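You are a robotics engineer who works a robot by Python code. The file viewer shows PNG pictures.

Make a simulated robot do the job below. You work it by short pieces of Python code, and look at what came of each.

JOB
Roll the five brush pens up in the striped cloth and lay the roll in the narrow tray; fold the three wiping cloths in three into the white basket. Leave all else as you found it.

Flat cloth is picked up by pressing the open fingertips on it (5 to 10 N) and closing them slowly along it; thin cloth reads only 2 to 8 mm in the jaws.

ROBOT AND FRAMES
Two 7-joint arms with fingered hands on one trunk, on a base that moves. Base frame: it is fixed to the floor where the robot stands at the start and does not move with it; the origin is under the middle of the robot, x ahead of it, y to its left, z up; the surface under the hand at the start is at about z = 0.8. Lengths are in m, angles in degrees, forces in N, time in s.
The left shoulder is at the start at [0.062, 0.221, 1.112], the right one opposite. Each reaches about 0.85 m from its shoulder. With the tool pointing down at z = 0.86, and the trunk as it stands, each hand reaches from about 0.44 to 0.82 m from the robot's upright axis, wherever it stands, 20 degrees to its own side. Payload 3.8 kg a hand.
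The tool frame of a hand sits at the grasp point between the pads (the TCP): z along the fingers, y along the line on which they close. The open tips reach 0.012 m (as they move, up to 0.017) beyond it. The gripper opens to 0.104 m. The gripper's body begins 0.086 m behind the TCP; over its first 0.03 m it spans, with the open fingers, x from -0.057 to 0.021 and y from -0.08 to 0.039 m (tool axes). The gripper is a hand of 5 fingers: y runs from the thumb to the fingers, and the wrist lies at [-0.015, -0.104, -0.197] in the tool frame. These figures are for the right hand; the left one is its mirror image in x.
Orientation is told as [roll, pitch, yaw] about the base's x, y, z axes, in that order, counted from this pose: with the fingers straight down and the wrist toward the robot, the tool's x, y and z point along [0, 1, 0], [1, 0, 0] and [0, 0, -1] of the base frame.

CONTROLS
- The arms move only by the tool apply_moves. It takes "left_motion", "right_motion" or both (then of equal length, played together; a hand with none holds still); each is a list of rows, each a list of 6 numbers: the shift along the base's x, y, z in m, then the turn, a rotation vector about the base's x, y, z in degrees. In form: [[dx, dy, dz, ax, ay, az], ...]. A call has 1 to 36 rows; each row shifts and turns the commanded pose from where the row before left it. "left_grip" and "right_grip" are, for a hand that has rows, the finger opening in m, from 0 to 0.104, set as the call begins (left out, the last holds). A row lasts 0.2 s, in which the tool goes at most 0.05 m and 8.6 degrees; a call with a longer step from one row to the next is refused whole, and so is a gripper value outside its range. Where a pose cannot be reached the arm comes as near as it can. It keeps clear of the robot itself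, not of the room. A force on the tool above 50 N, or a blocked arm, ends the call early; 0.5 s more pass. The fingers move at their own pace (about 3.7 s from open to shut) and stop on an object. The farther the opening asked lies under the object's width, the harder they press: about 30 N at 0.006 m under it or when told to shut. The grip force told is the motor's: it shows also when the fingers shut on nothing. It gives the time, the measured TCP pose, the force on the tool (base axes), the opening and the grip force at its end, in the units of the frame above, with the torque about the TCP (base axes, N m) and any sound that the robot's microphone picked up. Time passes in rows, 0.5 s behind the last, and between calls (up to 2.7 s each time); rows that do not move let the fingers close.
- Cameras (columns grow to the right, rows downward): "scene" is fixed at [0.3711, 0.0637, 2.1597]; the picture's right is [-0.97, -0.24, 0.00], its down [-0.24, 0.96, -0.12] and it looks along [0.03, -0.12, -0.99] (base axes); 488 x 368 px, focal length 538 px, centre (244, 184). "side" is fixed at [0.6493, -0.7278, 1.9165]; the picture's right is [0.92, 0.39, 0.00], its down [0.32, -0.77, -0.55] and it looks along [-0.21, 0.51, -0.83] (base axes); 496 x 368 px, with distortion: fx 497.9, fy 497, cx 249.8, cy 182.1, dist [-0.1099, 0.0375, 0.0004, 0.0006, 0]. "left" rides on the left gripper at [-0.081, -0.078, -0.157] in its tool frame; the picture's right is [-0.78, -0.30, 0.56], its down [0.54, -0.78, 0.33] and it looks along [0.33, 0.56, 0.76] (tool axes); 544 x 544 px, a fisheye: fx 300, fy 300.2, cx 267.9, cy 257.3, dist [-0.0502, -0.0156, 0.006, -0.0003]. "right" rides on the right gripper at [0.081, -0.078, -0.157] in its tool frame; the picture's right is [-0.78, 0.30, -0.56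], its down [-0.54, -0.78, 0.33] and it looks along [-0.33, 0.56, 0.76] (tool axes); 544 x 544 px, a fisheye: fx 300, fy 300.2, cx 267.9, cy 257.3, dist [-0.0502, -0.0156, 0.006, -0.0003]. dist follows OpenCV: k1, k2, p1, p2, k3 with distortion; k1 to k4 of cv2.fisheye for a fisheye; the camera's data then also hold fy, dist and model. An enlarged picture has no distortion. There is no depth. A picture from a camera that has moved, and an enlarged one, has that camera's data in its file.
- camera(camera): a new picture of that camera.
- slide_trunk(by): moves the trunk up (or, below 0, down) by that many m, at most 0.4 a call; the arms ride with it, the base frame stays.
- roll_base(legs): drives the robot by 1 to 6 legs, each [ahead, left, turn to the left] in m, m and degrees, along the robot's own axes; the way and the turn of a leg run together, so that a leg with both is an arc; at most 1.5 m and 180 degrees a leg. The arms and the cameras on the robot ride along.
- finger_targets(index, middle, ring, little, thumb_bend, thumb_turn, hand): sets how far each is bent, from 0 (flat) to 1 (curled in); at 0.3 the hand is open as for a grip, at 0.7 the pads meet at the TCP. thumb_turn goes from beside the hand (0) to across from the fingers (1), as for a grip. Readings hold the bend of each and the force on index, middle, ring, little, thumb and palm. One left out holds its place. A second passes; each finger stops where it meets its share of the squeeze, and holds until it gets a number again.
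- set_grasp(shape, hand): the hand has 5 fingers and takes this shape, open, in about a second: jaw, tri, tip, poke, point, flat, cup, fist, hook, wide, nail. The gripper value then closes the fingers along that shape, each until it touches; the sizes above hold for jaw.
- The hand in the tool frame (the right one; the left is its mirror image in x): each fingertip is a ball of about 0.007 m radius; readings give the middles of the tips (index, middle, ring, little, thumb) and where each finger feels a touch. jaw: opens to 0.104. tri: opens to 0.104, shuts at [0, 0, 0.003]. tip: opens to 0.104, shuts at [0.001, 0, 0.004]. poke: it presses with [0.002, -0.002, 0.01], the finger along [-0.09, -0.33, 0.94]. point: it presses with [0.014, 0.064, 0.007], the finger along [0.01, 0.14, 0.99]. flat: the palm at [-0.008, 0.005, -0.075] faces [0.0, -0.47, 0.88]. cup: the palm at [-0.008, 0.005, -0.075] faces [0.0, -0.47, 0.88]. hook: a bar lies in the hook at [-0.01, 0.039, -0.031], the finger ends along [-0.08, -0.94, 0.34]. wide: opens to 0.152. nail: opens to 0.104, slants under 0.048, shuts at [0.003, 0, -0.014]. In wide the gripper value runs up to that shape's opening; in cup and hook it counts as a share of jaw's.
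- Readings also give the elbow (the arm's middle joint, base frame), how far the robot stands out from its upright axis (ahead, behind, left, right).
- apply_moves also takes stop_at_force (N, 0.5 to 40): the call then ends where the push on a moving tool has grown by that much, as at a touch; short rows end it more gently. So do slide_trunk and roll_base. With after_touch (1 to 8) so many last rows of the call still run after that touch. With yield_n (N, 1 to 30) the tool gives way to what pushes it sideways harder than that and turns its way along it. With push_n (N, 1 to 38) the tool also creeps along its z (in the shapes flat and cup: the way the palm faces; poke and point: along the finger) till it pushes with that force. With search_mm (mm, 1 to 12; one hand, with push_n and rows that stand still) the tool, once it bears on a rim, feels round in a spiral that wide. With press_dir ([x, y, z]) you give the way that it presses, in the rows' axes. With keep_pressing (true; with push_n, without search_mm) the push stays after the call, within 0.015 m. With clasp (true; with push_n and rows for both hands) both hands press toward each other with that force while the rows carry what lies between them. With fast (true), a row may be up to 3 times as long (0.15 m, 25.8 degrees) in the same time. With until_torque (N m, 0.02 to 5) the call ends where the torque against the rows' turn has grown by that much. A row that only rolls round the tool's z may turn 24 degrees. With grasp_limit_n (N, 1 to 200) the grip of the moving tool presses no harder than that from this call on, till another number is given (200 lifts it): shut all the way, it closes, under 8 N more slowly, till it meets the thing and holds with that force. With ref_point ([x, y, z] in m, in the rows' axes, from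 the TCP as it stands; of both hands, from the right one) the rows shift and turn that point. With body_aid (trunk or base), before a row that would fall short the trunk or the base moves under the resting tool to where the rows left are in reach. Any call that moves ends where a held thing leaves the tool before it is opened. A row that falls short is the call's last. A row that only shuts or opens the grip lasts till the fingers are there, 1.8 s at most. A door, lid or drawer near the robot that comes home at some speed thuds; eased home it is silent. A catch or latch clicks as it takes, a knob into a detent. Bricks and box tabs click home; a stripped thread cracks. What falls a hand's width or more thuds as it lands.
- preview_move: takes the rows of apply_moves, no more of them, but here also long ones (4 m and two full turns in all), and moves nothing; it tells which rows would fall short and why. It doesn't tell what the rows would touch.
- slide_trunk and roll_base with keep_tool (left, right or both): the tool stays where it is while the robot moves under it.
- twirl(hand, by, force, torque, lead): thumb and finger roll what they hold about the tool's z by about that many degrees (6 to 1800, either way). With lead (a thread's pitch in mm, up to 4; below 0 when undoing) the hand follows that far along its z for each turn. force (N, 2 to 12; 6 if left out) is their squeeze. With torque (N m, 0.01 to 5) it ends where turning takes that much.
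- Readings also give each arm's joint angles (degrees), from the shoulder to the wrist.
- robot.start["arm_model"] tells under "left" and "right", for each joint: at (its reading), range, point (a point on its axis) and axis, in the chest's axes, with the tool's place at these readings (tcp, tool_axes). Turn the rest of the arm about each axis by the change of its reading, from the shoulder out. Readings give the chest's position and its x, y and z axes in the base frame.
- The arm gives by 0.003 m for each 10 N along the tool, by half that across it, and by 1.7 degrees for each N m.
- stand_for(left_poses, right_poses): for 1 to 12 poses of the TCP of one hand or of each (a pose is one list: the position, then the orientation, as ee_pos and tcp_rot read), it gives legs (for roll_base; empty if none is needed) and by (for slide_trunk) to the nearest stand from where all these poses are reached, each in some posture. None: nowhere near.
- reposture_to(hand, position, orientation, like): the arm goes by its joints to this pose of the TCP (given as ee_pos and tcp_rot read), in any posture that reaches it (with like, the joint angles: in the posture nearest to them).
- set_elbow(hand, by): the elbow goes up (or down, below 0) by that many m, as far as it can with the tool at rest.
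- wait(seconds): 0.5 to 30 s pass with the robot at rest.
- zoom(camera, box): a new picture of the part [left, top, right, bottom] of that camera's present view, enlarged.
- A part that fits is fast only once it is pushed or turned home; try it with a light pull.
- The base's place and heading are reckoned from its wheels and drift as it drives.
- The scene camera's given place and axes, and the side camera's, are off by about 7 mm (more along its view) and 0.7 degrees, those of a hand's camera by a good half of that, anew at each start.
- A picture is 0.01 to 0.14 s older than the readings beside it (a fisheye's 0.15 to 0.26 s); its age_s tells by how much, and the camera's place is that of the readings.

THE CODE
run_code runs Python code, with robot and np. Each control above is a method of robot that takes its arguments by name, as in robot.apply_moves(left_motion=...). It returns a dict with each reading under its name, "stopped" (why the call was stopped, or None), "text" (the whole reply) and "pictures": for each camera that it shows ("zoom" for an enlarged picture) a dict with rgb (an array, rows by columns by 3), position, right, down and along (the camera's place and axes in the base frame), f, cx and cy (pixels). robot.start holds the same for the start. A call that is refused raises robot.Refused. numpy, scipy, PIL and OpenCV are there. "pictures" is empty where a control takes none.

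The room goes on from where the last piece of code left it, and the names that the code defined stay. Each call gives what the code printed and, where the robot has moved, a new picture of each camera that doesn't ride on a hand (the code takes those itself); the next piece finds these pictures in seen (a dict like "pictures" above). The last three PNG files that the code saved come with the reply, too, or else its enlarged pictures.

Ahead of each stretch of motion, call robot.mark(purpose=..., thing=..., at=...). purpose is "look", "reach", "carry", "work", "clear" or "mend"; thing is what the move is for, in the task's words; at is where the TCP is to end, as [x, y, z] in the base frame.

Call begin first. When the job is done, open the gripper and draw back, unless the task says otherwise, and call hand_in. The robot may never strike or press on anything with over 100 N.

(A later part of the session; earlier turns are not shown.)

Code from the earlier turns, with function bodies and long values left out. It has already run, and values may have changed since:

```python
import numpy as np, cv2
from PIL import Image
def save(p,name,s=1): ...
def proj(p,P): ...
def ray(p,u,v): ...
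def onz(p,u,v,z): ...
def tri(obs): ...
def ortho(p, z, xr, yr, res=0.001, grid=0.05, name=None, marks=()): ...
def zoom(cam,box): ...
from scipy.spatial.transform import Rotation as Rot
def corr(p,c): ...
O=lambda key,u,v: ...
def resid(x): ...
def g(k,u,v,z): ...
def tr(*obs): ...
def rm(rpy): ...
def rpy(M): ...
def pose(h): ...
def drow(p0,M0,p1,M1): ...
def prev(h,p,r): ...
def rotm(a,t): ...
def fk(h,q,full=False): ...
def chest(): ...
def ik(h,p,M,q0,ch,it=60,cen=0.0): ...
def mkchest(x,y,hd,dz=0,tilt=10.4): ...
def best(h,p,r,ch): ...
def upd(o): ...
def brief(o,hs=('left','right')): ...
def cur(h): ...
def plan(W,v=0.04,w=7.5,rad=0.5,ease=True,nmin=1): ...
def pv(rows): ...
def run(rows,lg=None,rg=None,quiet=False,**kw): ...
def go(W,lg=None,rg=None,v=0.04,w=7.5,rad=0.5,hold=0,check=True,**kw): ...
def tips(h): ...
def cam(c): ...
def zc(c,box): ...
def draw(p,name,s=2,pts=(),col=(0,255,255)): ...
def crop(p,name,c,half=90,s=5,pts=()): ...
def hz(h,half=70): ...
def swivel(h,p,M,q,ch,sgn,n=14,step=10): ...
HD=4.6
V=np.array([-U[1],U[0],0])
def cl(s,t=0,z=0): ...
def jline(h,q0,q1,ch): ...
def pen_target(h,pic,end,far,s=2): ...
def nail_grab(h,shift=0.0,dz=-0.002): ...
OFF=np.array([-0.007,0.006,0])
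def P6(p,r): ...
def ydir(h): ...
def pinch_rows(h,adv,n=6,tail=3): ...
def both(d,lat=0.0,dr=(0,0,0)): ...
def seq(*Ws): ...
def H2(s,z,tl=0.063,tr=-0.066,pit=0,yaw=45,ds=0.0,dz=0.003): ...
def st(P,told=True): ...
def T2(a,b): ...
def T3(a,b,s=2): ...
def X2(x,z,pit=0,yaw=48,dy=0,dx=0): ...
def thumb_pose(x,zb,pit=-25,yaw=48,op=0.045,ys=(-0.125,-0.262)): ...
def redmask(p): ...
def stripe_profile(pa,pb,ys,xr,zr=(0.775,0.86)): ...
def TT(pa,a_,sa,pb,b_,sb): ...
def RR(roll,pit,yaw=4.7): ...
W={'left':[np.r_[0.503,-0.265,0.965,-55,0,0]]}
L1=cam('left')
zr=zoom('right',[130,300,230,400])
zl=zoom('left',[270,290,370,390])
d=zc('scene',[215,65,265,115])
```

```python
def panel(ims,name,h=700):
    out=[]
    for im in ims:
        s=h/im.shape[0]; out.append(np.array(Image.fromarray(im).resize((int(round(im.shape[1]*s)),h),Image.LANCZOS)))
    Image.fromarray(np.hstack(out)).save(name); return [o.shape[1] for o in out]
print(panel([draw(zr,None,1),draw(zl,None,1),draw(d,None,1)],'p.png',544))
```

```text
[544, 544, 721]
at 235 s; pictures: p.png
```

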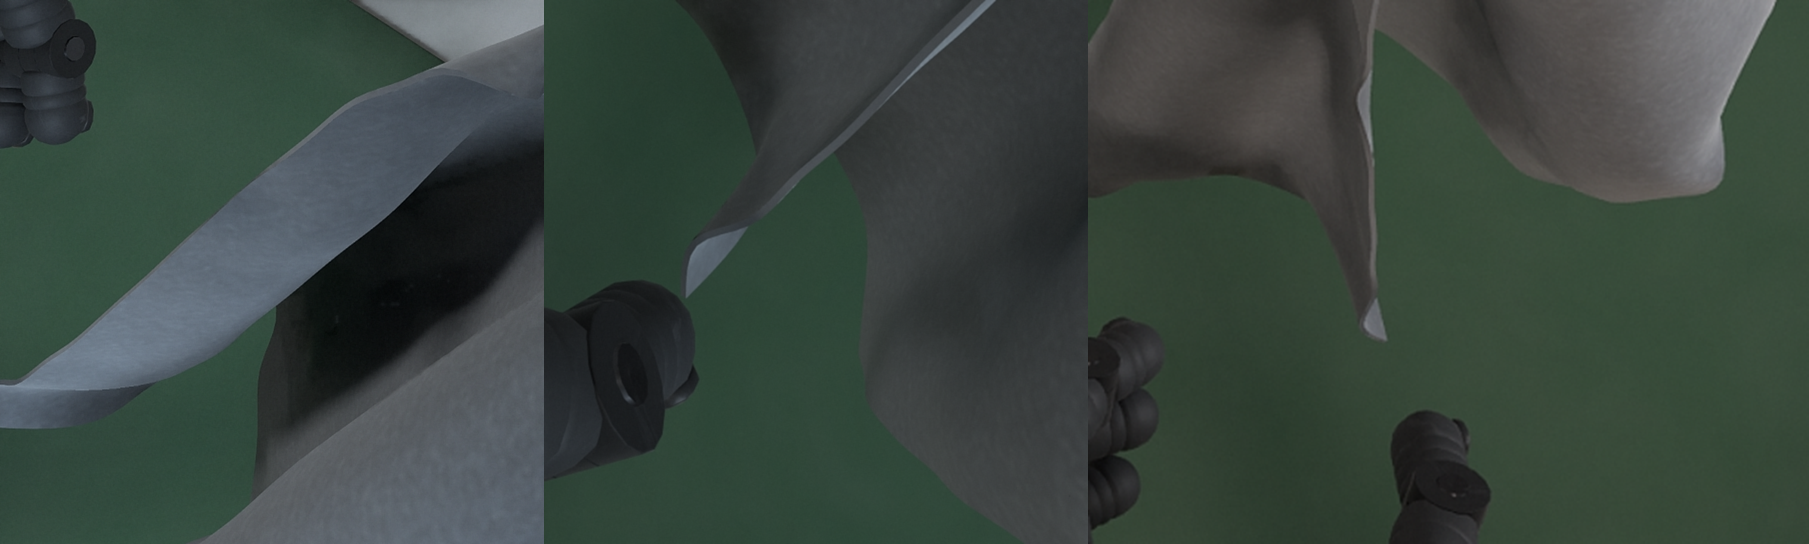

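```python
def told(p):
    q=dict(p); q['position']=np.asarray(p['position'])+OFF; return q
Cc,e=TT(zl,(142,298),1,told(d),(298,340),544/368); print(Cc,e)
print(TT(zl,(150,245),1,told(d),(274,325),544/368))
print('thumb',TT(zl,(115,320),1,told(d),(338,440),544/368),tips('left')[4])
```

```text
[ 0.4844 -0.2896  0.9352] 0.0017
(array([ 0.4894, -0.2893,  0.9433]), 0.0018)
thumb (array([ 0.4664, -0.2557,  0.9872]), 0.0015) [ 0.4692 -0.2681  0.9628]
at 235 s; pictures: none, as the robot has not moved
```

```python
zr=zoom('right',[90,290,210,410]); zl=zoom('left',[265,285,375,395])
print(panel([draw(zr,None,1,pts=[tips('left')[4]]),draw(zl,None,1,pts=[tips('left')[4]])],'p.png',816))
```

```text
[816, 816]
at 238 s; pictures: p.png
```

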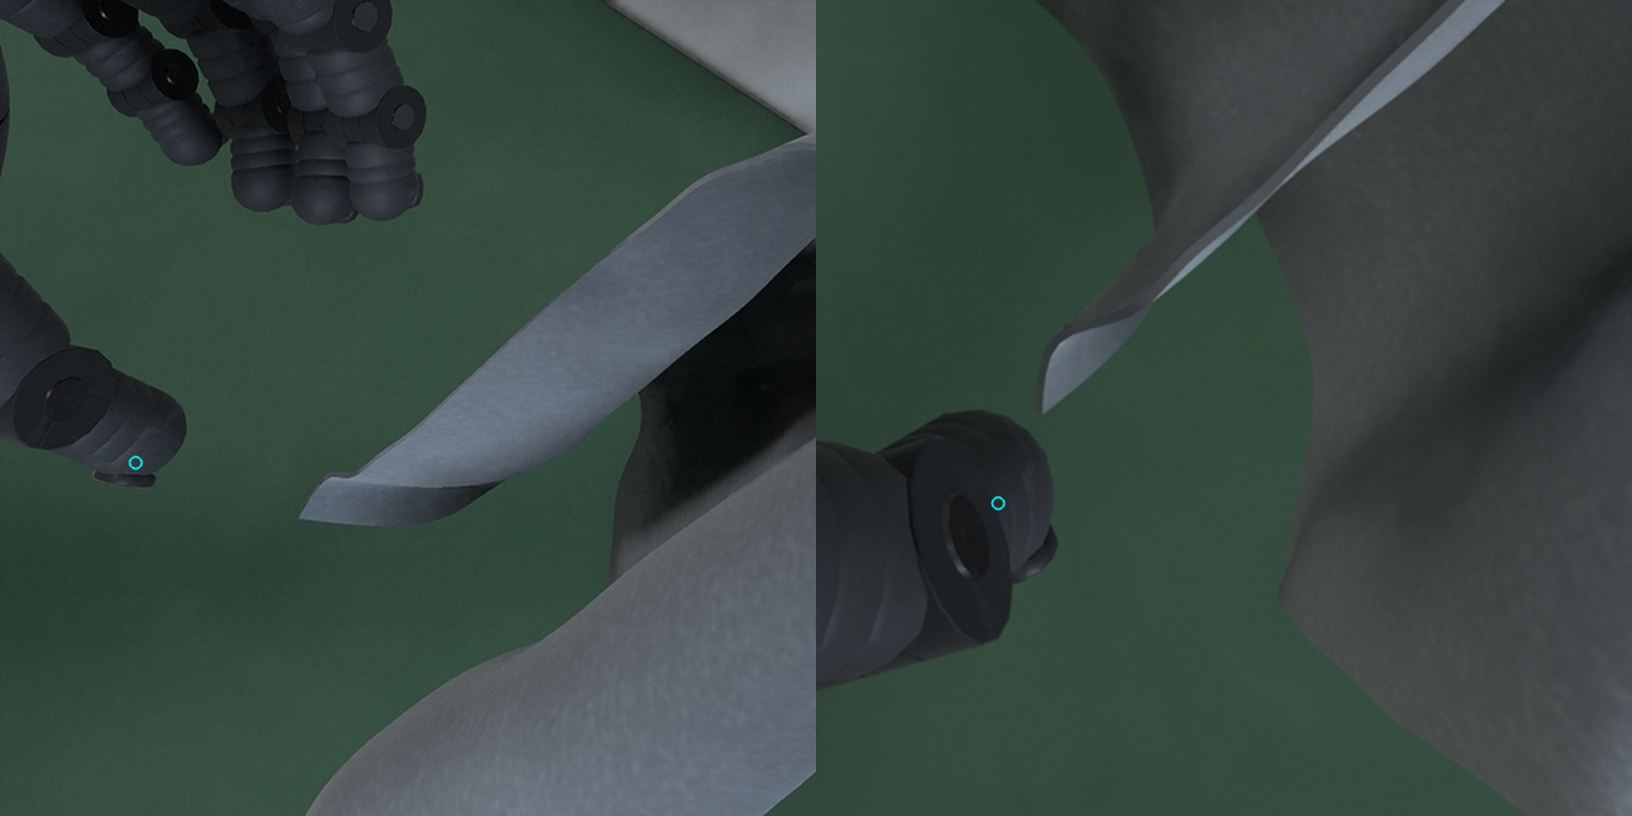

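```python
Cc,e=TT(zr,(299,518),1.5,zl,(1043-816,413),1.5); th,e2=TT(zr,(143,428),1.5,zl,(993-816,472),1.5)
print(Cc,e,th,e2,tips('left')[4])
Ct=Cc-th+tips('left')[4]; print('corner told',Ct)
k,e=TT(zr,(355,476),1.5,zl,(1143-816,312),1.5); print('edge pt',k-th+tips('left')[4],e)
```

```text
[ 0.4899 -0.2991  0.9235] 0.0007 [ 0.4709 -0.2654  0.9694] 0.0008 [ 0.4692 -0.2681  0.9628]
corner told [ 0.4882 -0.3018  0.9169]
edge pt [ 0.4898 -0.3044  0.9416] 0.0011
at 238 s; pictures: none, as the robot has not moved
```

```python
robot.mark(purpose='reach',thing='grey wiping cloth',at=[0.495,-0.319,0.939])
o=go({'left':[np.r_[0.495,-0.319,0.939,-55,0,0]]},v=0.018)
o=run({'left':[[0]*6]*7},lg=0.0,grasp_limit_n=15)
zr=zoom('right',[90,280,250,440]); zl=zoom('left',[220,230,400,410])
print(panel([draw(zr,None,1),draw(zl,None,1)],'p.png',816))
```

```text
preview 5 rows: every row is in reach
t 239.5 stopped: None
  left p [0.4955, -0.3185, 0.9383] r [-55.4, 0.0, -0.4] F [0.1, -0.2, -0.4] gap 0.0499 gf 0.1 ff [0.0, 0.0, 0.0, 0.0, 0.0, 0.1] q [40.4, 25.4, -65.1, 99.1, 29.3, -31.7, 84.2]
  | left joints allow a turn about the tool's z of: [140.0, -160.0]
t 243.3 stopped: None
  left p [0.4954, -0.3182, 0.9384] r [-55.4, 0.0, -0.3] F [0.1, -0.1, -0.3] gap 0.0 gf 15.1 ff [0.0, 0.1, 0.0, 0.1, 0.0, 0.0] q [40.4, 25.5, -65.0, 99.2, 29.3, -31.8, 84.3]
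  | left joints allow a turn about the tool's z of: [140.0, -160.0]
[816, 816]
at 244 s; pictures: scene, side, p.png
```

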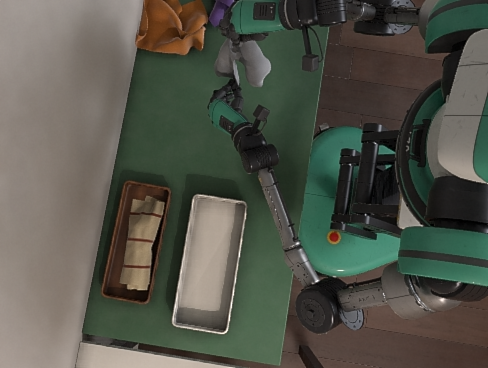

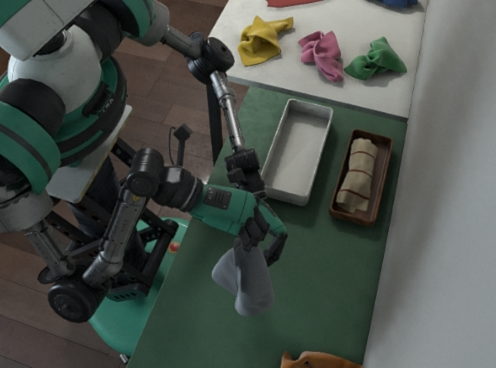

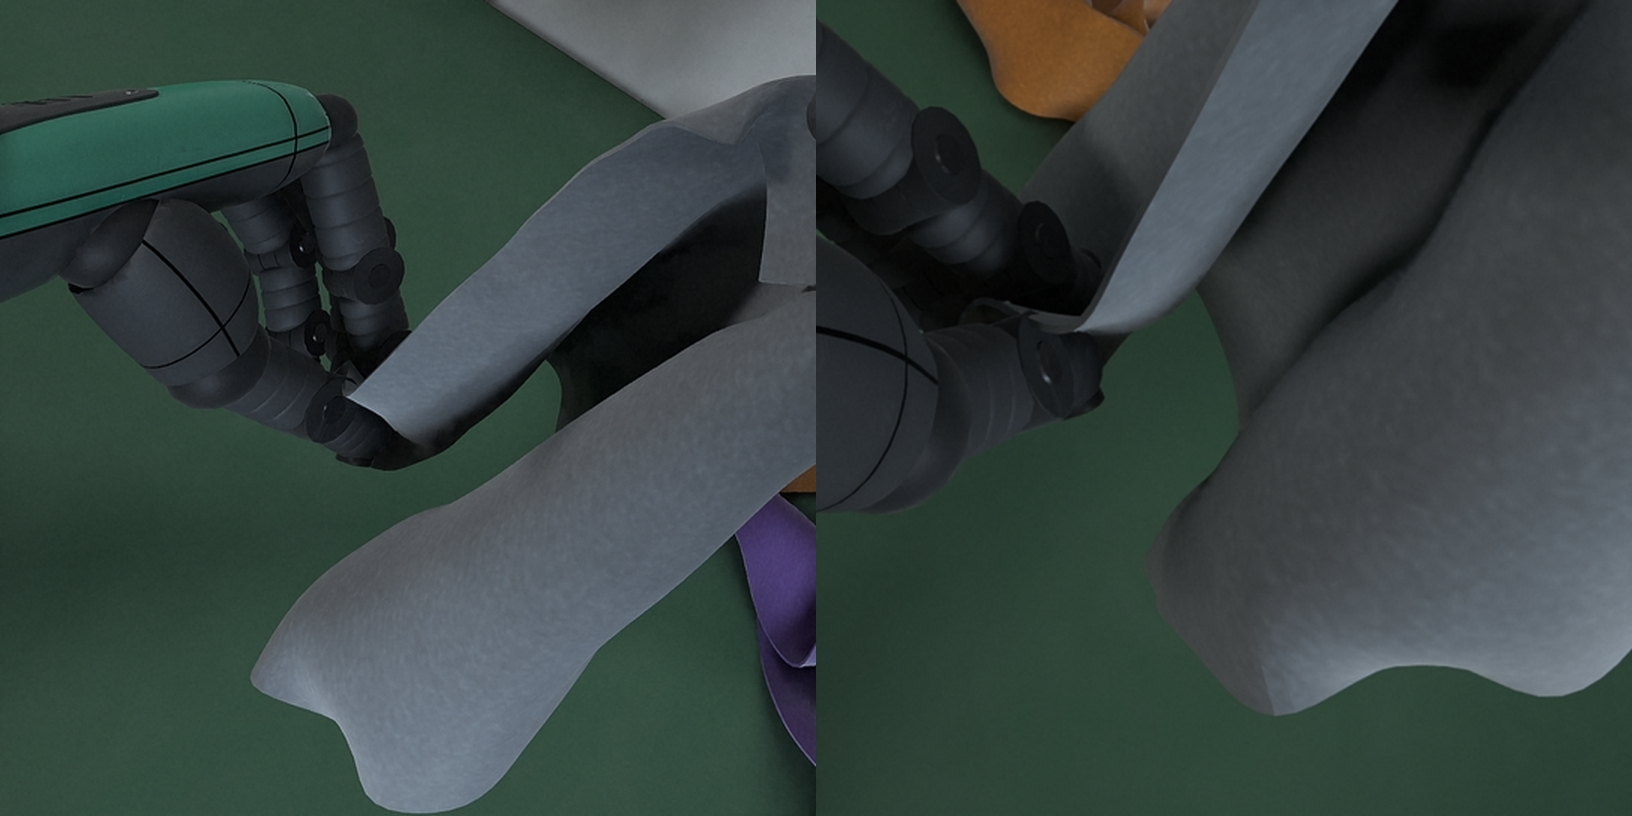

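```python
robot.mark(purpose='work',thing='grey wiping cloth',at=[0.57,-0.32,1.09])
l0,r0=cur('left'),cur('right')
def swing(l0,r0,l1,r1,n=6,dmid=None):
    out={'left':[],'right':[]}
    d0=l0[:3]-r0[:3]; d1=l1[:3]-r1[:3]; L0,L1_=np.linalg.norm(d0),np.linalg.norm(d1)
    ang=np.arccos(d0@d1/L0/L1_)
    for t in np.linspace(0,1,n+1)[1:]:
        u=(np.sin((1-t)*ang)*d0/L0+np.sin(t*ang)*d1/L1_)/np.sin(ang)
        Ln=(1-t)*L0+t*L1_-(0.012*np.sin(np.pi*t) if dmid is None else dmid*np.sin(np.pi*t))
        m=(1-t)*(l0[:3]+r0[:3])/2+t*(l1[:3]+r1[:3])/2
        out['left'].append(np.r_[m+u*Ln/2,(1-t)*l0[3:]+t*l1[3:]]); out['right'].append(np.r_[m-u*Ln/2,(1-t)*r0[3:]+t*r1[3:]])
    return out
def ori(pit,yaw): return rpy(Rot.from_rotvec(V*np.radians(pit)).as_matrix()@rm([0,0,yaw+HD]))
l1=np.r_[0.555,-0.125,1.115,ori(-20,-18)]; r1=np.r_[0.571,-0.319,1.085,ori(-20,30)]
W=swing(l0,r0,l1,r1)
o=go(W,v=0.03,w=7,hold=1)
R1=cam('right'); L1=cam('left')
draw(R1,'a.png',2); draw(L1,'b.png',2)
c=zc('side',[200,110,400,320]); d=zc('scene',[110,30,310,210])
panel([draw(c,None,1),draw(d,None,1)],'c.png',700)
```

```text
preview 12 rows: every row is in reach
t 246.5 stopped: None
  left p [0.5547, -0.1256, 1.1147] r [6.8, -19.2, -14.7] F [0.5, -0.8, -0.8] gap 0.0 gf 15.0 ff [0.0, 0.0, 0.1, 0.0, 0.0, 0.1] q [77.0, 41.2, -70.0, 115.8, 35.0, -73.0, 52.7]
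  right p [0.5711, -0.3192, 1.085] r [-10.6, -16.9, 36.2] F [-0.6, 0.8, 0.1] gap 0.0 gf 15.4 ff [0.0, 0.0, 0.0, 0.0, 0.1, 0.0] q [32.0, 23.9, -15.5, 117.9, 30.3, -81.0, -2.5]
  | left joints allow a turn about the tool's z of: [210.0, -120.0] / right joints allow a turn about the tool's z of: [110.0, -190.0]
at 248 s; pictures: scene, side, a.png, b.png, c.png
```

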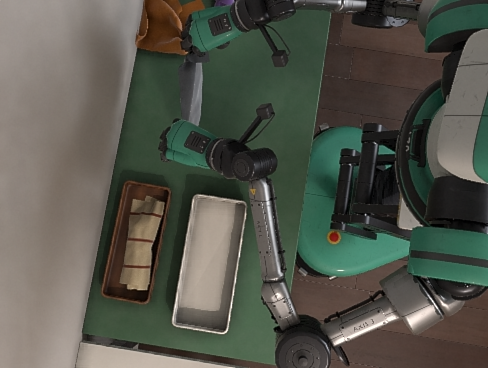

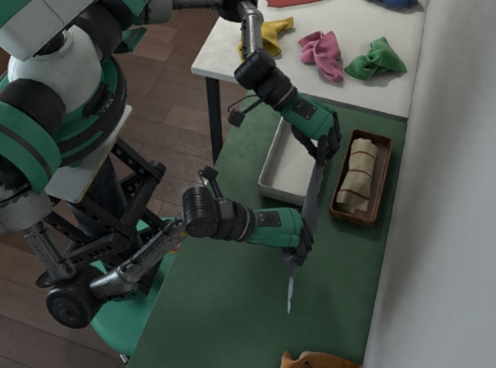

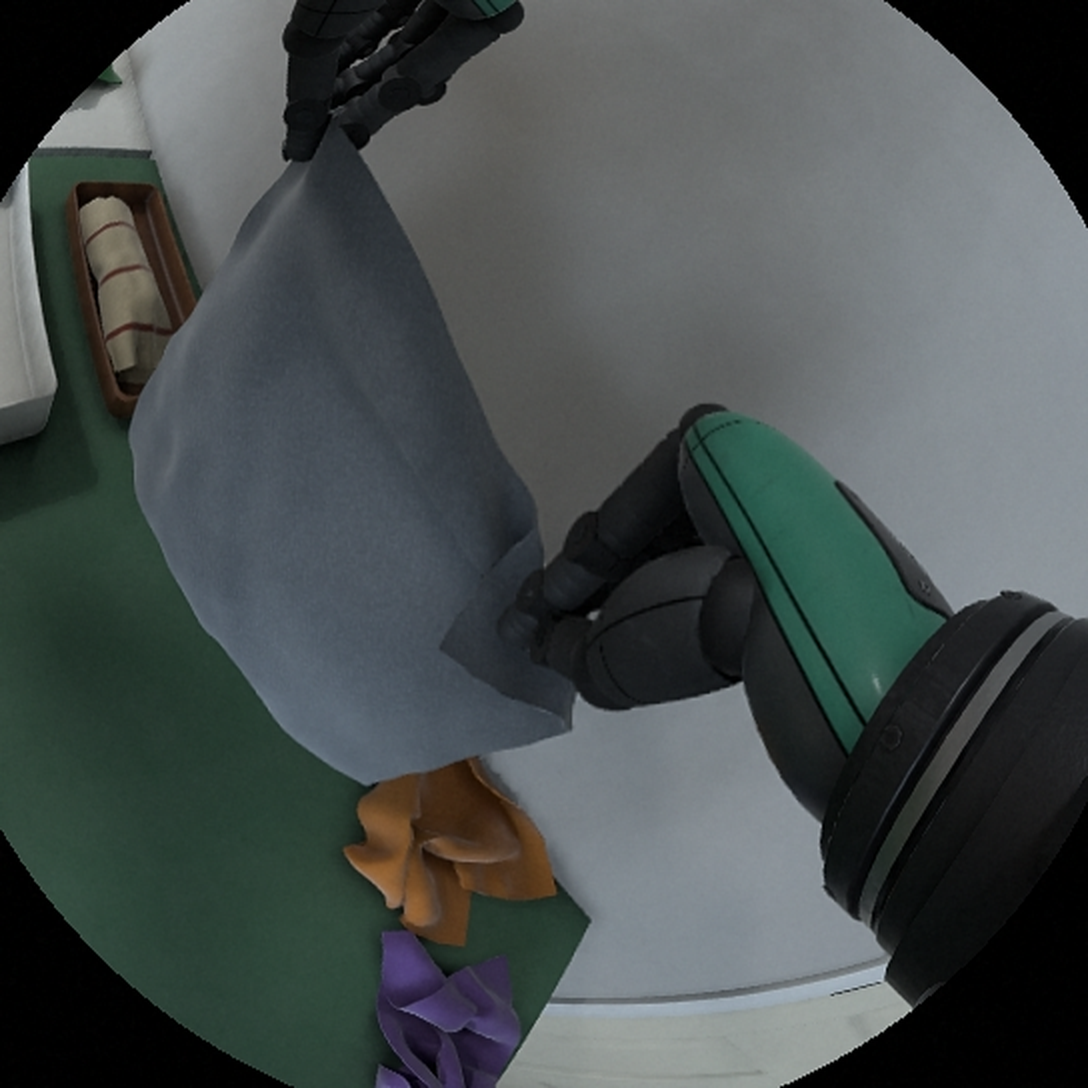

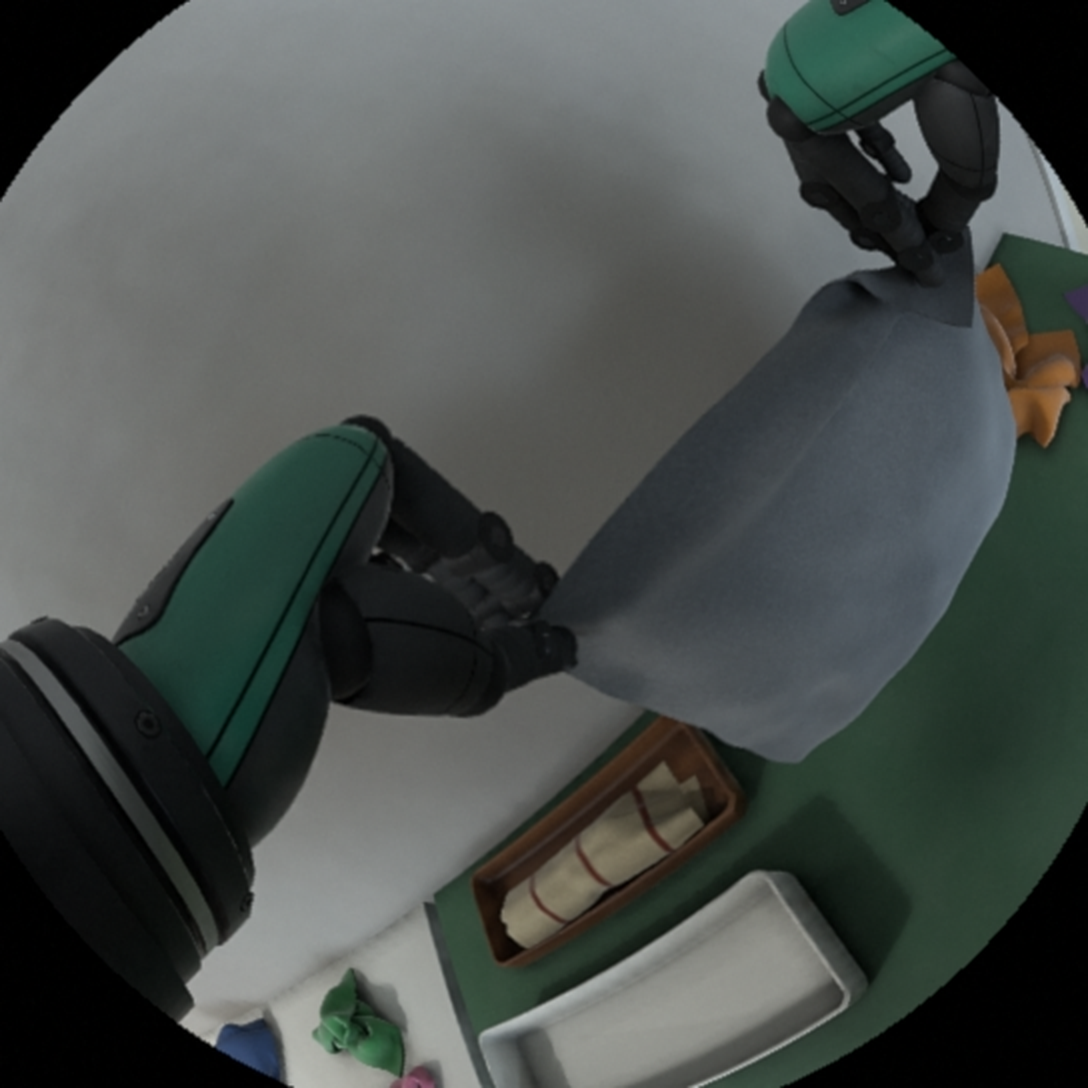

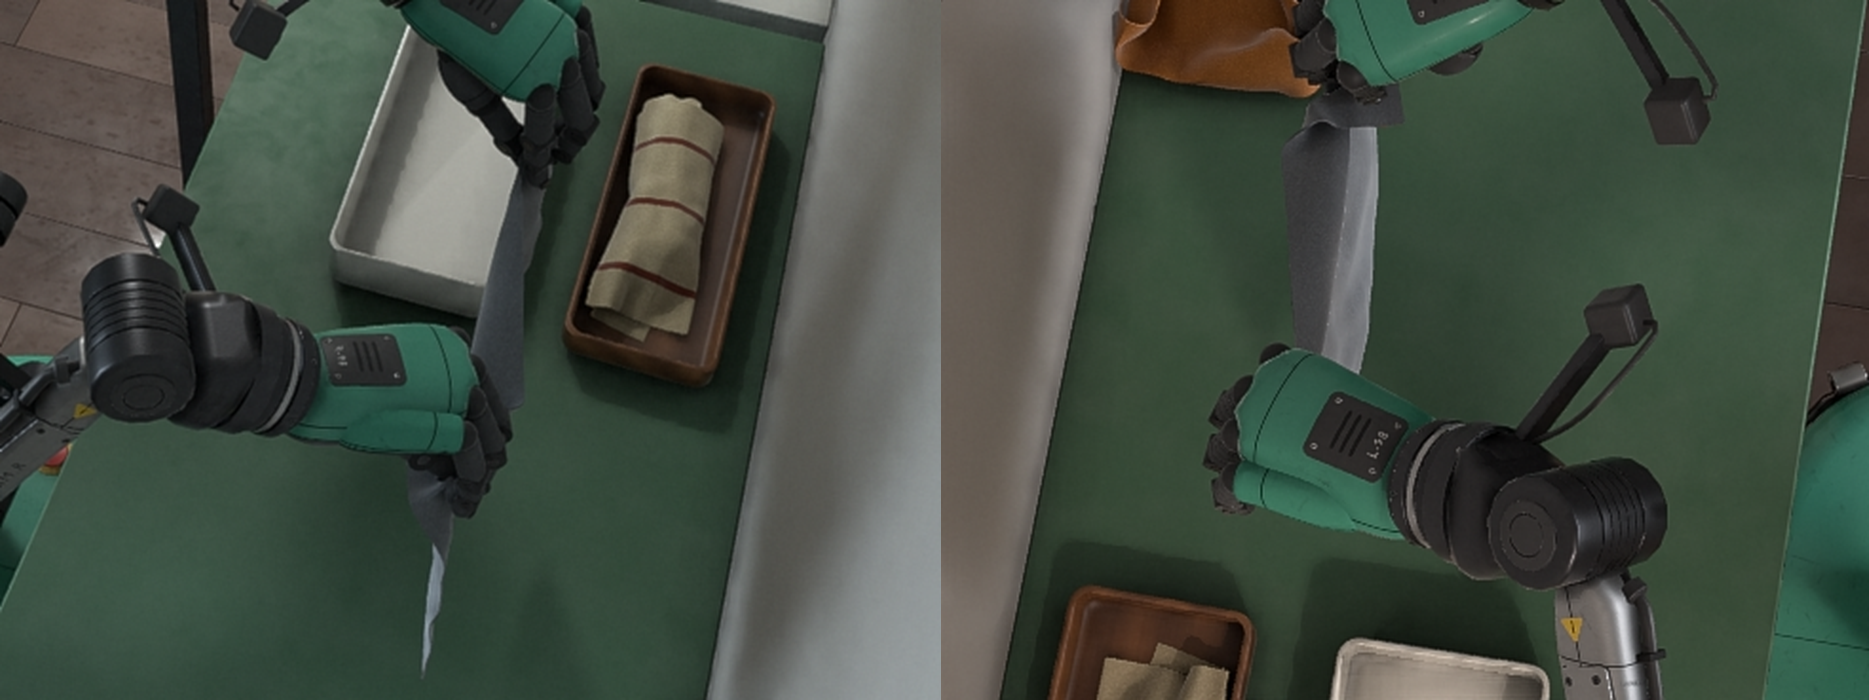

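```python
BL=T3((130,432),(797,762)); BR=T3((368,784),(1016,437)); print(BL,BR,np.linalg.norm(BL[0]-BR[0]))
print('A',T3((441,649),(972,326)))
print('side',TT(c,(423,678),700/368,R1,(368,784),2))
print(tips('left')[[0,4]],tips('right')[[0,4]])
print('Lthumb',T3((298,148),(560,645)),'Rthumb',T3((535,648),(945,240)))
```

```text
(array([ 0.5617, -0.123 ,  0.8936]), np.float64(0.001)) (array([ 0.5929, -0.367 ,  0.9118]), np.float64(0.0052)) 0.24659528699861996
A (array([ 0.5427, -0.3114,  1.0705]), np.float64(0.0005))
side (array([ 0.5995, -0.3764,  0.9023]), 0.0073)
[[ 0.5586 -0.135   1.1118]
 [ 0.5496 -0.1251  1.1085]] [[ 0.5632 -0.3188  1.0807]
 [ 0.5718 -0.3252  1.0843]]
Lthumb (array([ 0.5569, -0.1213,  1.1007]), np.float64(0.0003)) Rthumb (array([ 0.5502, -0.3236,  1.0983]), np.float64(0.0017))
at 248 s; pictures: none, as the robot has not moved
```

```python
robot.mark(purpose='reach',thing='grey wiping cloth',at=[0.53,-0.33,0.98])
l0,r0=cur('left'),cur('right')
l1=np.r_[0.53,-0.20,1.16,ori(-20,-5)]; r1=np.r_[0.535,-0.27,0.985,50,0,5]
W=swing(l0,r0,l1,r1,dmid=0.006)
o=go(W,v=0.03,w=7)
o=run({'right':[[0]*6]*3+[[0,-0.006,0.002,0,0,0],[0,-0.016,0.002,0,0,0],[0,-0.02,0,0,0,0],[0,-0.014,-0.002,0,0,0],[0,-0.004,-0.002,0,0,0]]},rg=0.055)
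R1=cam('right'); L1=cam('left')
draw(R1,'a.png',2); draw(L1,'b.png',2)
c=zc('side',[200,110,400,320]); d=zc('scene',[110,30,310,210])
panel([draw(c,None,1),draw(d,None,1)],'c.png',700)
```

```text
preview 11 rows: every row is in reach
t 250.6 stopped: None
  left p [0.5309, -0.1995, 1.16] r [1.7, -19.7, -0.8] F [0.5, 0.1, -1.1] gap 0.0 gf 15.4 ff [0.1, 0.1, 0.0, 0.0, 0.0, 0.0] q [82.9, 24.1, -70.2, 112.7, 31.2, -93.9, 69.2]
  right p [0.5347, -0.2705, 0.9848] r [50.0, 0.0, 4.6] F [-0.5, 0.5, 0.6] gap 0.0 gf 15.4 ff [0.0, 0.0, 0.0, 0.0, 0.0, 0.0] q [12.6, 12.2, -2.4, 109.0, 48.8, -69.1, 27.2]
  | left joints allow a turn about the tool's z of: [220.0, -110.0] / right joints allow a turn about the tool's z of: [150.0, -180.0]
t 253.5 stopped: None
  right p [0.5346, -0.3302, 0.9849] r [50.1, -0.1, 4.6] F [-0.4, 0.1, 0.2] gap 0.0558 gf 0.1 ff [0.1, 0.0, 0.0, 0.1, 0.0, 0.1] q [11.0, 16.9, 4.5, 108.1, 57.1, -71.3, 22.2]
  | right joints allow a turn about the tool's z of: [160.0, -170.0]
at 255 s; pictures: scene, side, a.png, b.png, c.png
```

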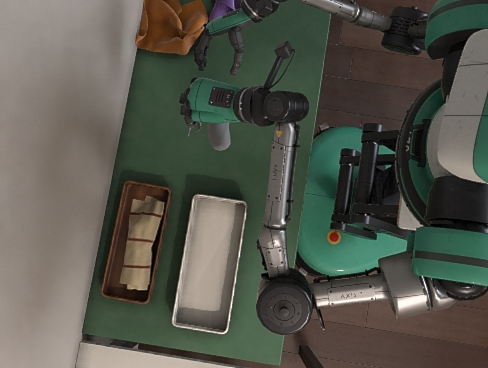

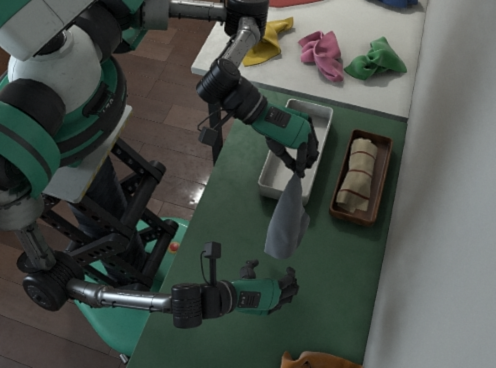

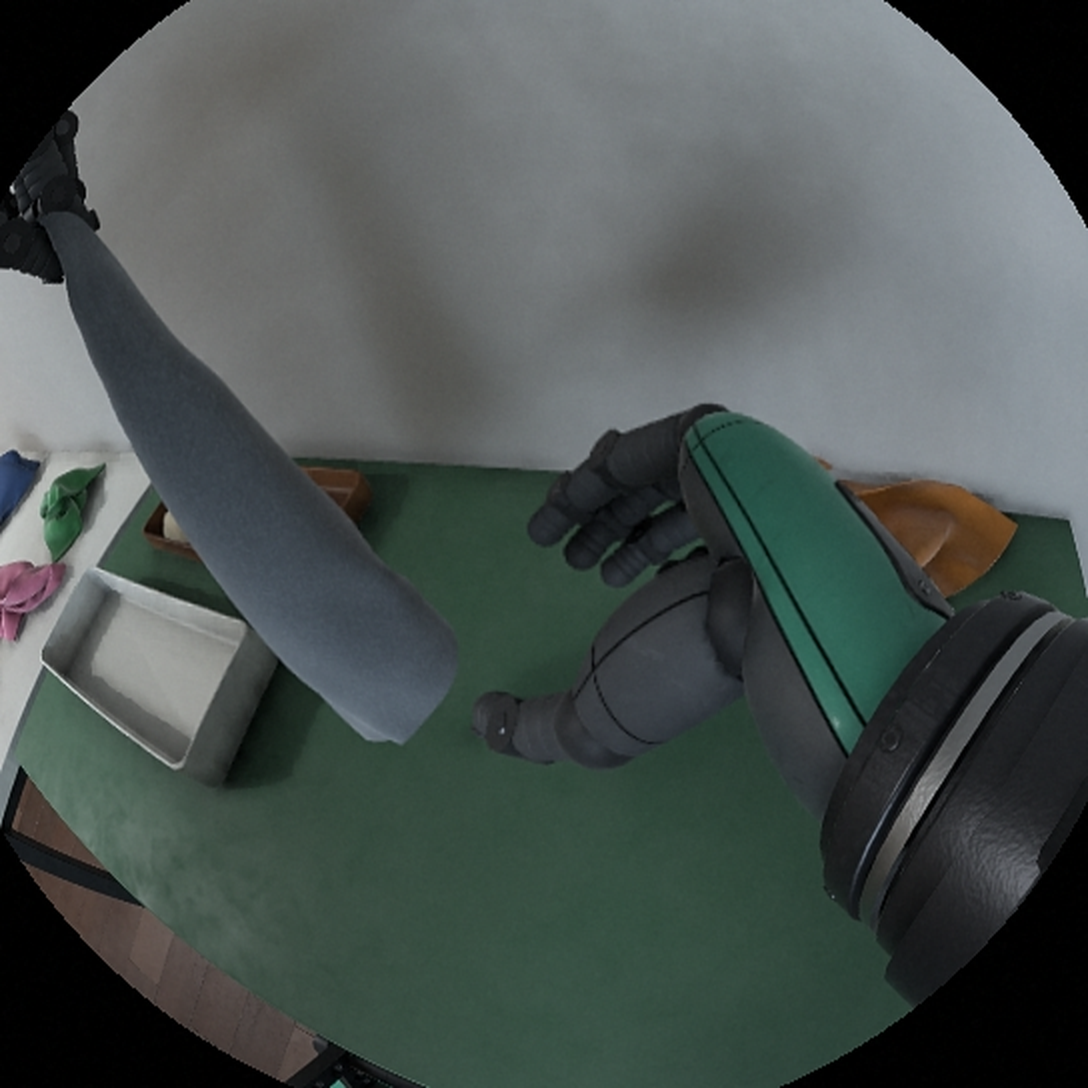

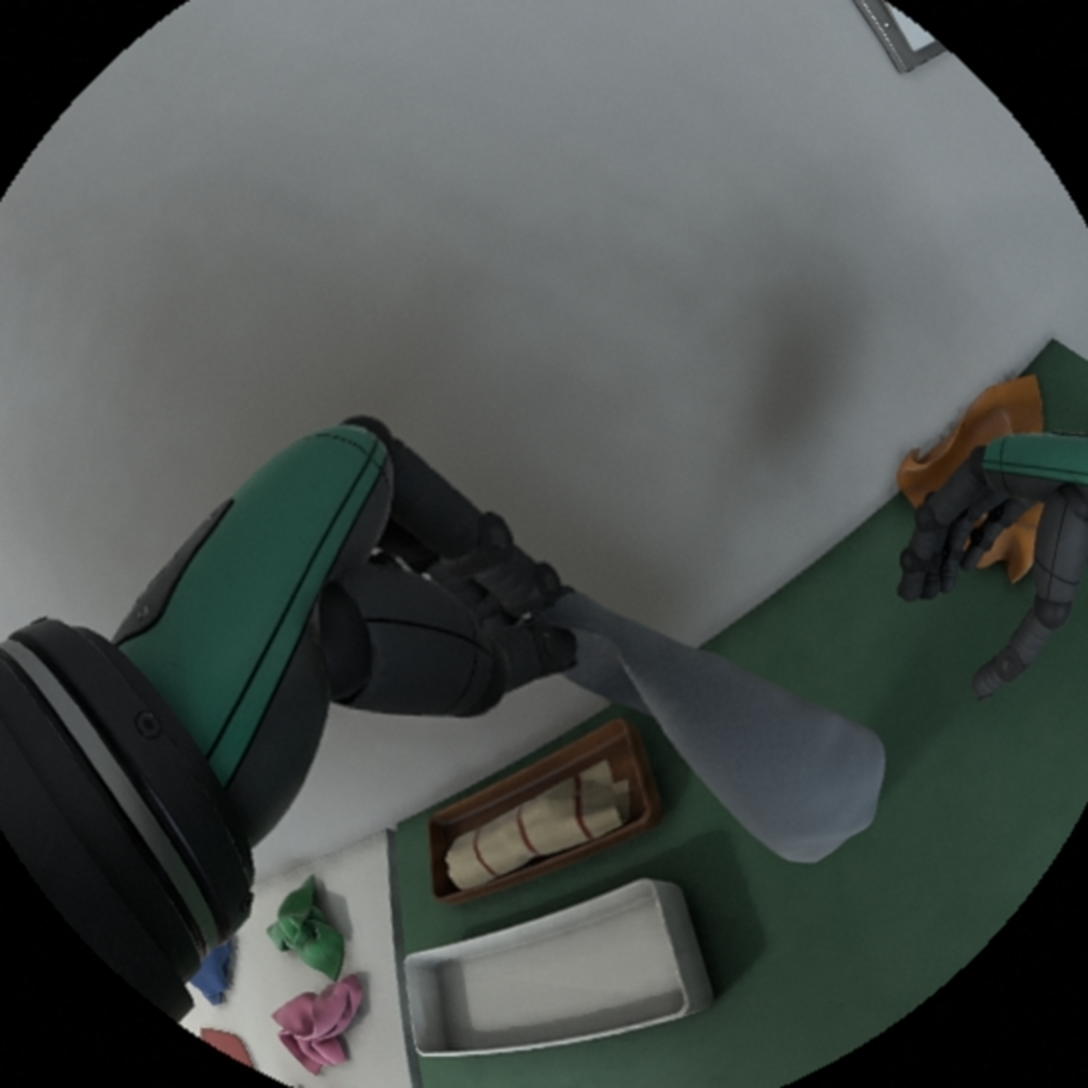

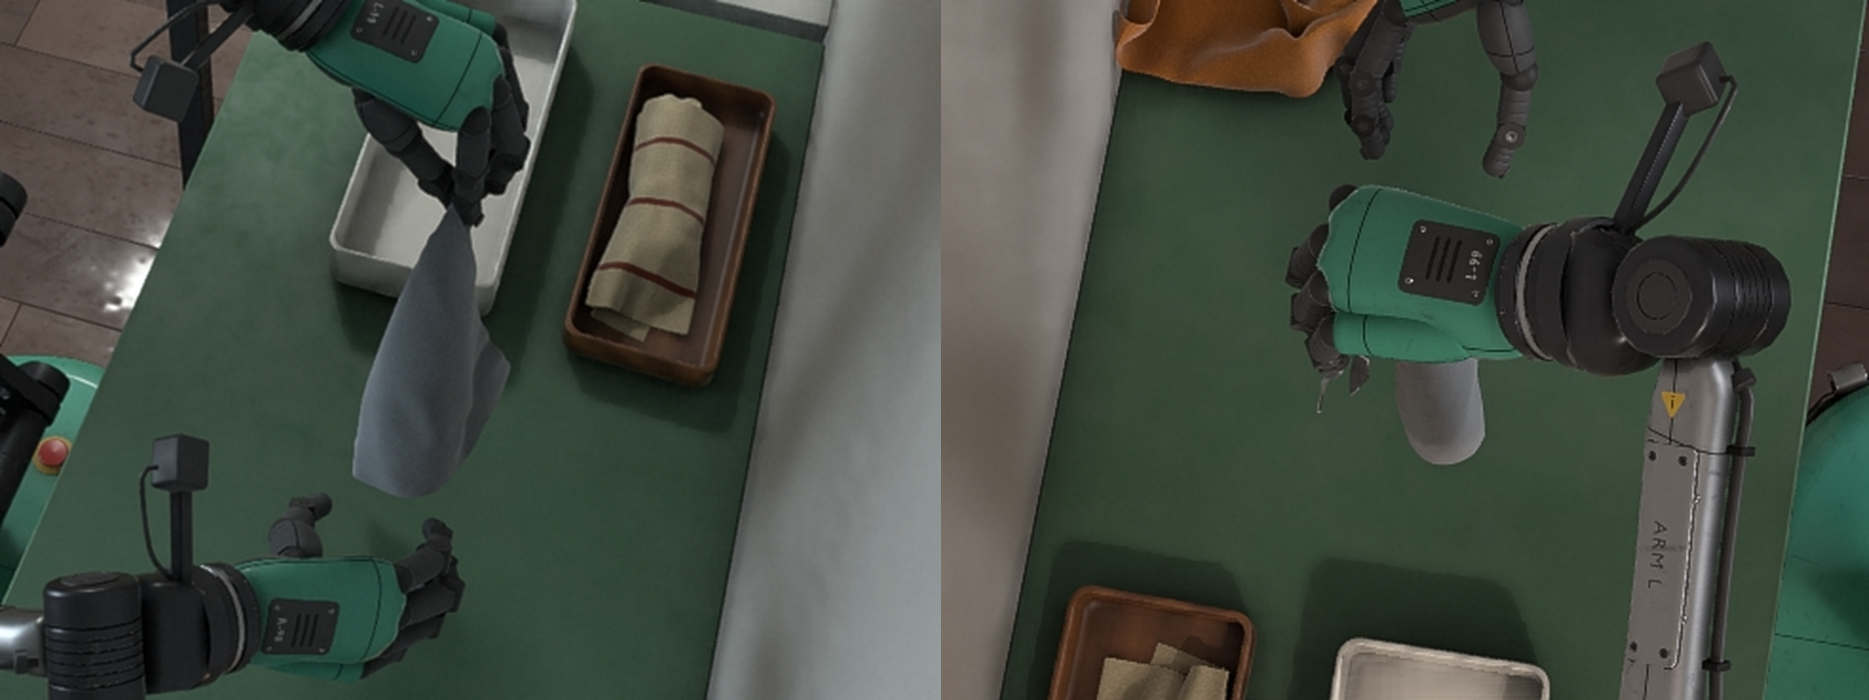

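```python
c=zc('side',[250,160,330,270]); d=zc('scene',[165,95,245,165]); zl=zoom('left',[260,270,460,450]); zr=zoom('right',[0,90,250,390])
print(panel([draw(c,None,1),draw(d,None,1)],'a.png',736),panel([draw(zl,None,1),draw(zr,None,1)],'b.png',816))
```

```text
[989, 976] [816, 816]
at 258 s; pictures: a.png, b.png
```

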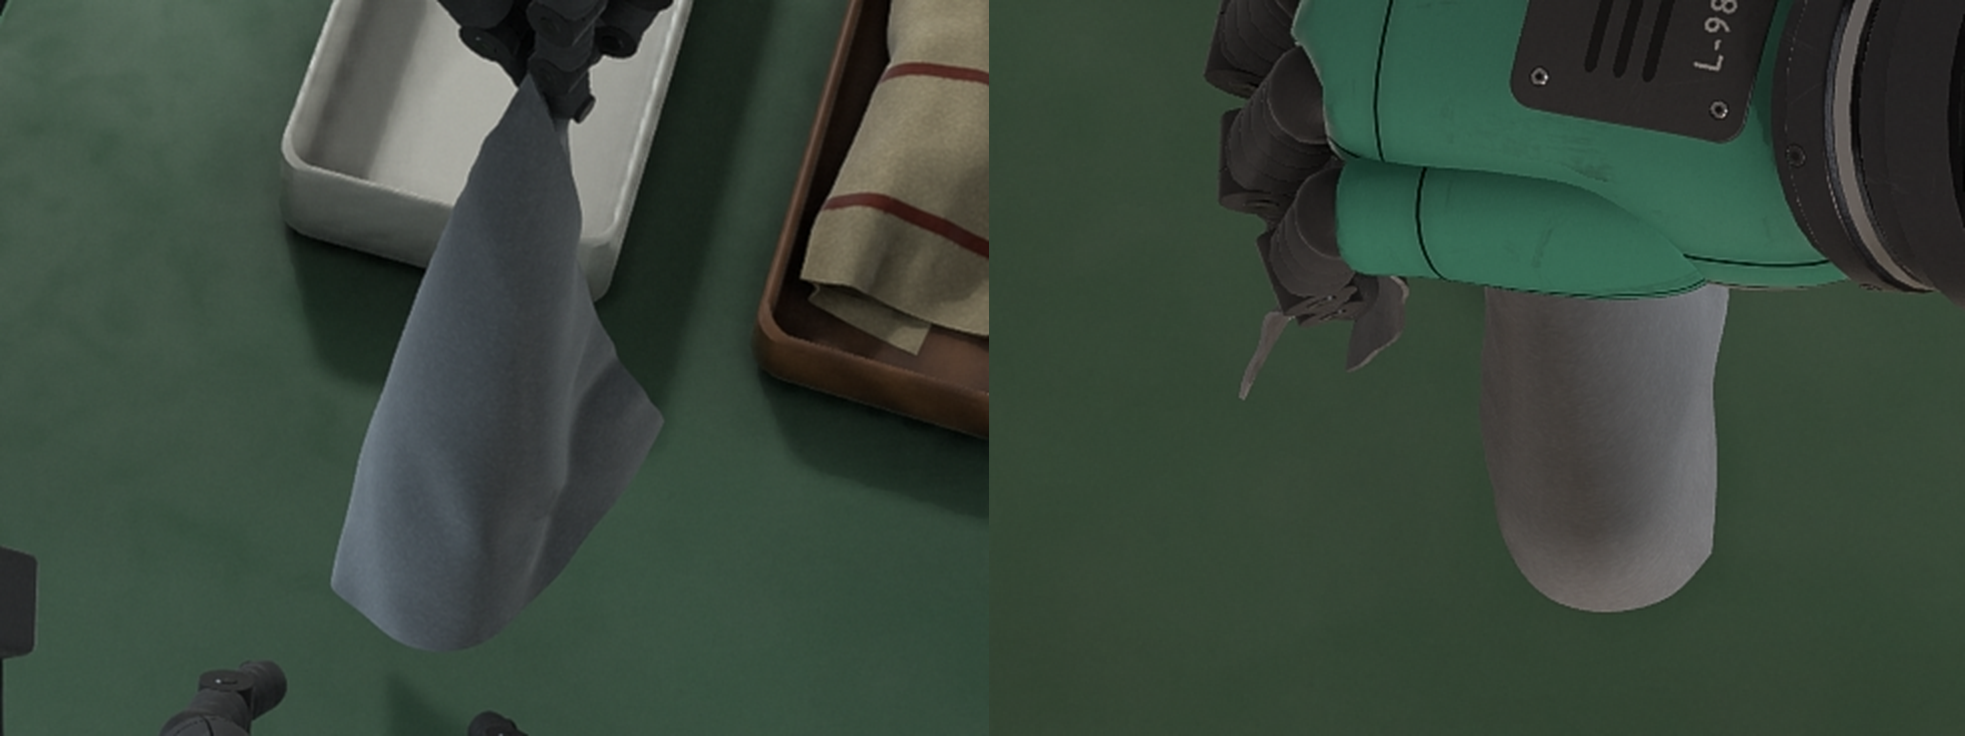

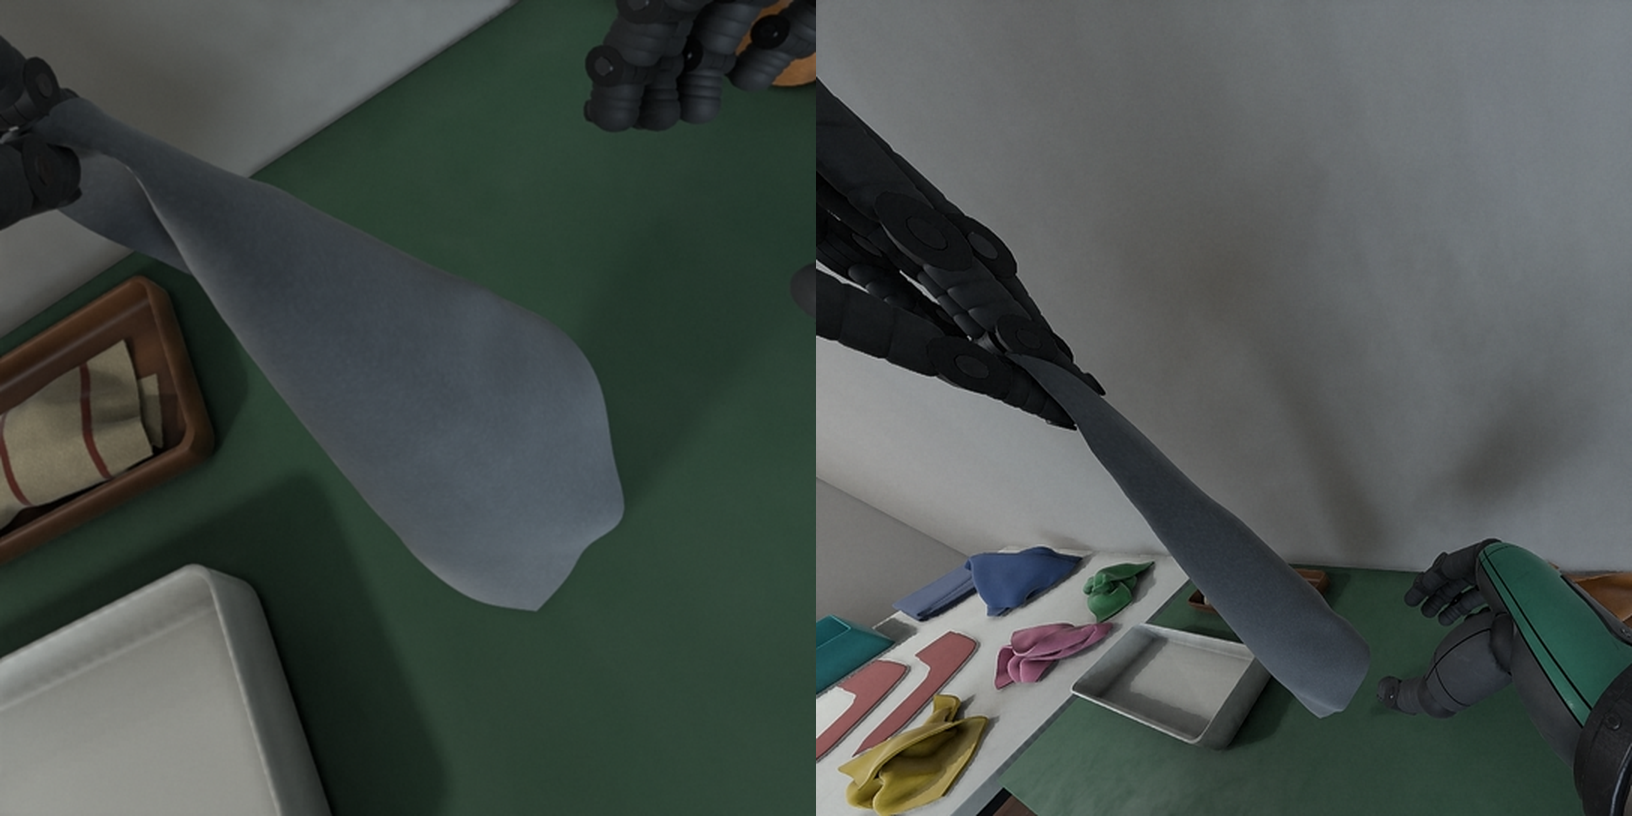

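```python
print('A',TT(told(c),(663,420),2,told(d),(1243-989,400),2))
print('D',TT(told(c),(333,585),2,told(d),(1712-989,550),2))
for z in (0.92,0.94,0.96): print(z,onz(told(d),(1348-989)/2,370/2,z),onz(told(d),(1275-989)/2,315/2,z))
for yaw,roll,x in [(-60,30,0.52),(-90,30,0.5),(-120,0,0.48),(-150,0,0.46),(-170,0,0.45),(-30,50,0.53),(0,70,0.53)]:
    Rn=Rot.from_rotvec([0,0,np.radians(yaw)]).as_matrix()@rm([roll,-10,0])
    rows,_=plan({'left':[np.r_[x,-0.15,1.15,rpy(Rn)]]},0.04,8); print(yaw,roll,len(rows['left']),pv(rows))
```

```text
A (array([ 0.5777, -0.1714,  0.9492]), 0.0004)
D (array([ 0.4793, -0.1951,  0.7923]), 0.0044)
0.92 [ 0.562  -0.1894  0.92  ] [ 0.5811 -0.1977  0.92  ]
0.94 [ 0.5589 -0.1852  0.94  ] [ 0.5777 -0.1934  0.94  ]
0.96 [ 0.5558 -0.1811  0.96  ] [ 0.5743 -0.1891  0.96  ]
preview 9 rows: every row is in reach
-60 30 9 True
preview 13 rows: every row is in reach
-90 30 13 True
preview 17 rows: every row is in reach
-120 0 17 True
preview 20 rows: every row is in reach
-150 0 20 True
preview 23 rows: every row is in reach
-170 0 23 True
preview 8 rows: every row is in reach
-30 50 8 True
preview 10 rows: every row is in reach
0 70 10 True
at 259 s; pictures: scene, side
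```

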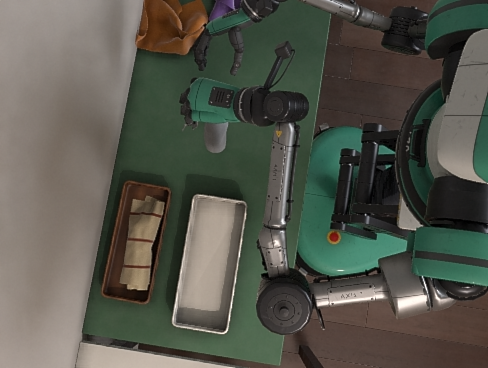

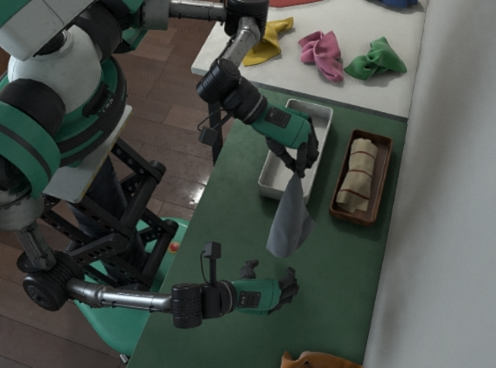

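```python
robot.mark(purpose='work',thing='grey wiping cloth',at=[0.50,-0.19,1.16])
Rn=Rot.from_rotvec([0,0,np.radians(-95)]).as_matrix()@rm([42,-5,0])
o=go({'left':[np.r_[0.51,-0.19,1.16,rpy(Rn)]]},v=0.03,w=7.5,hold=1)
R1=cam('right'); L1=cam('left')
draw(R1,'a.png',2); draw(L1,'b.png',2)
c=zc('side',[220,140,350,290]); d=zc('scene',[150,50,290,180])
panel([draw(c,None,1),draw(d,None,1)],'c.png',736)
```

```text
preview 15 rows: every row is in reach
t 262.5 stopped: None
  left p [0.5101, -0.1905, 1.1609] r [41.9, -5.2, -94.9] F [0.5, -0.2, -0.9] gap 0.0 gf 15.2 ff [0.0, 0.1, 0.1, 0.0, 0.0, 0.0] q [82.7, 45.5, -68.9, 115.0, 80.7, -48.6, -42.1]
  | left joints allow a turn about the tool's z of: [170.0, -160.0]
at 264 s; pictures: scene, side, a.png, b.png, c.png
```

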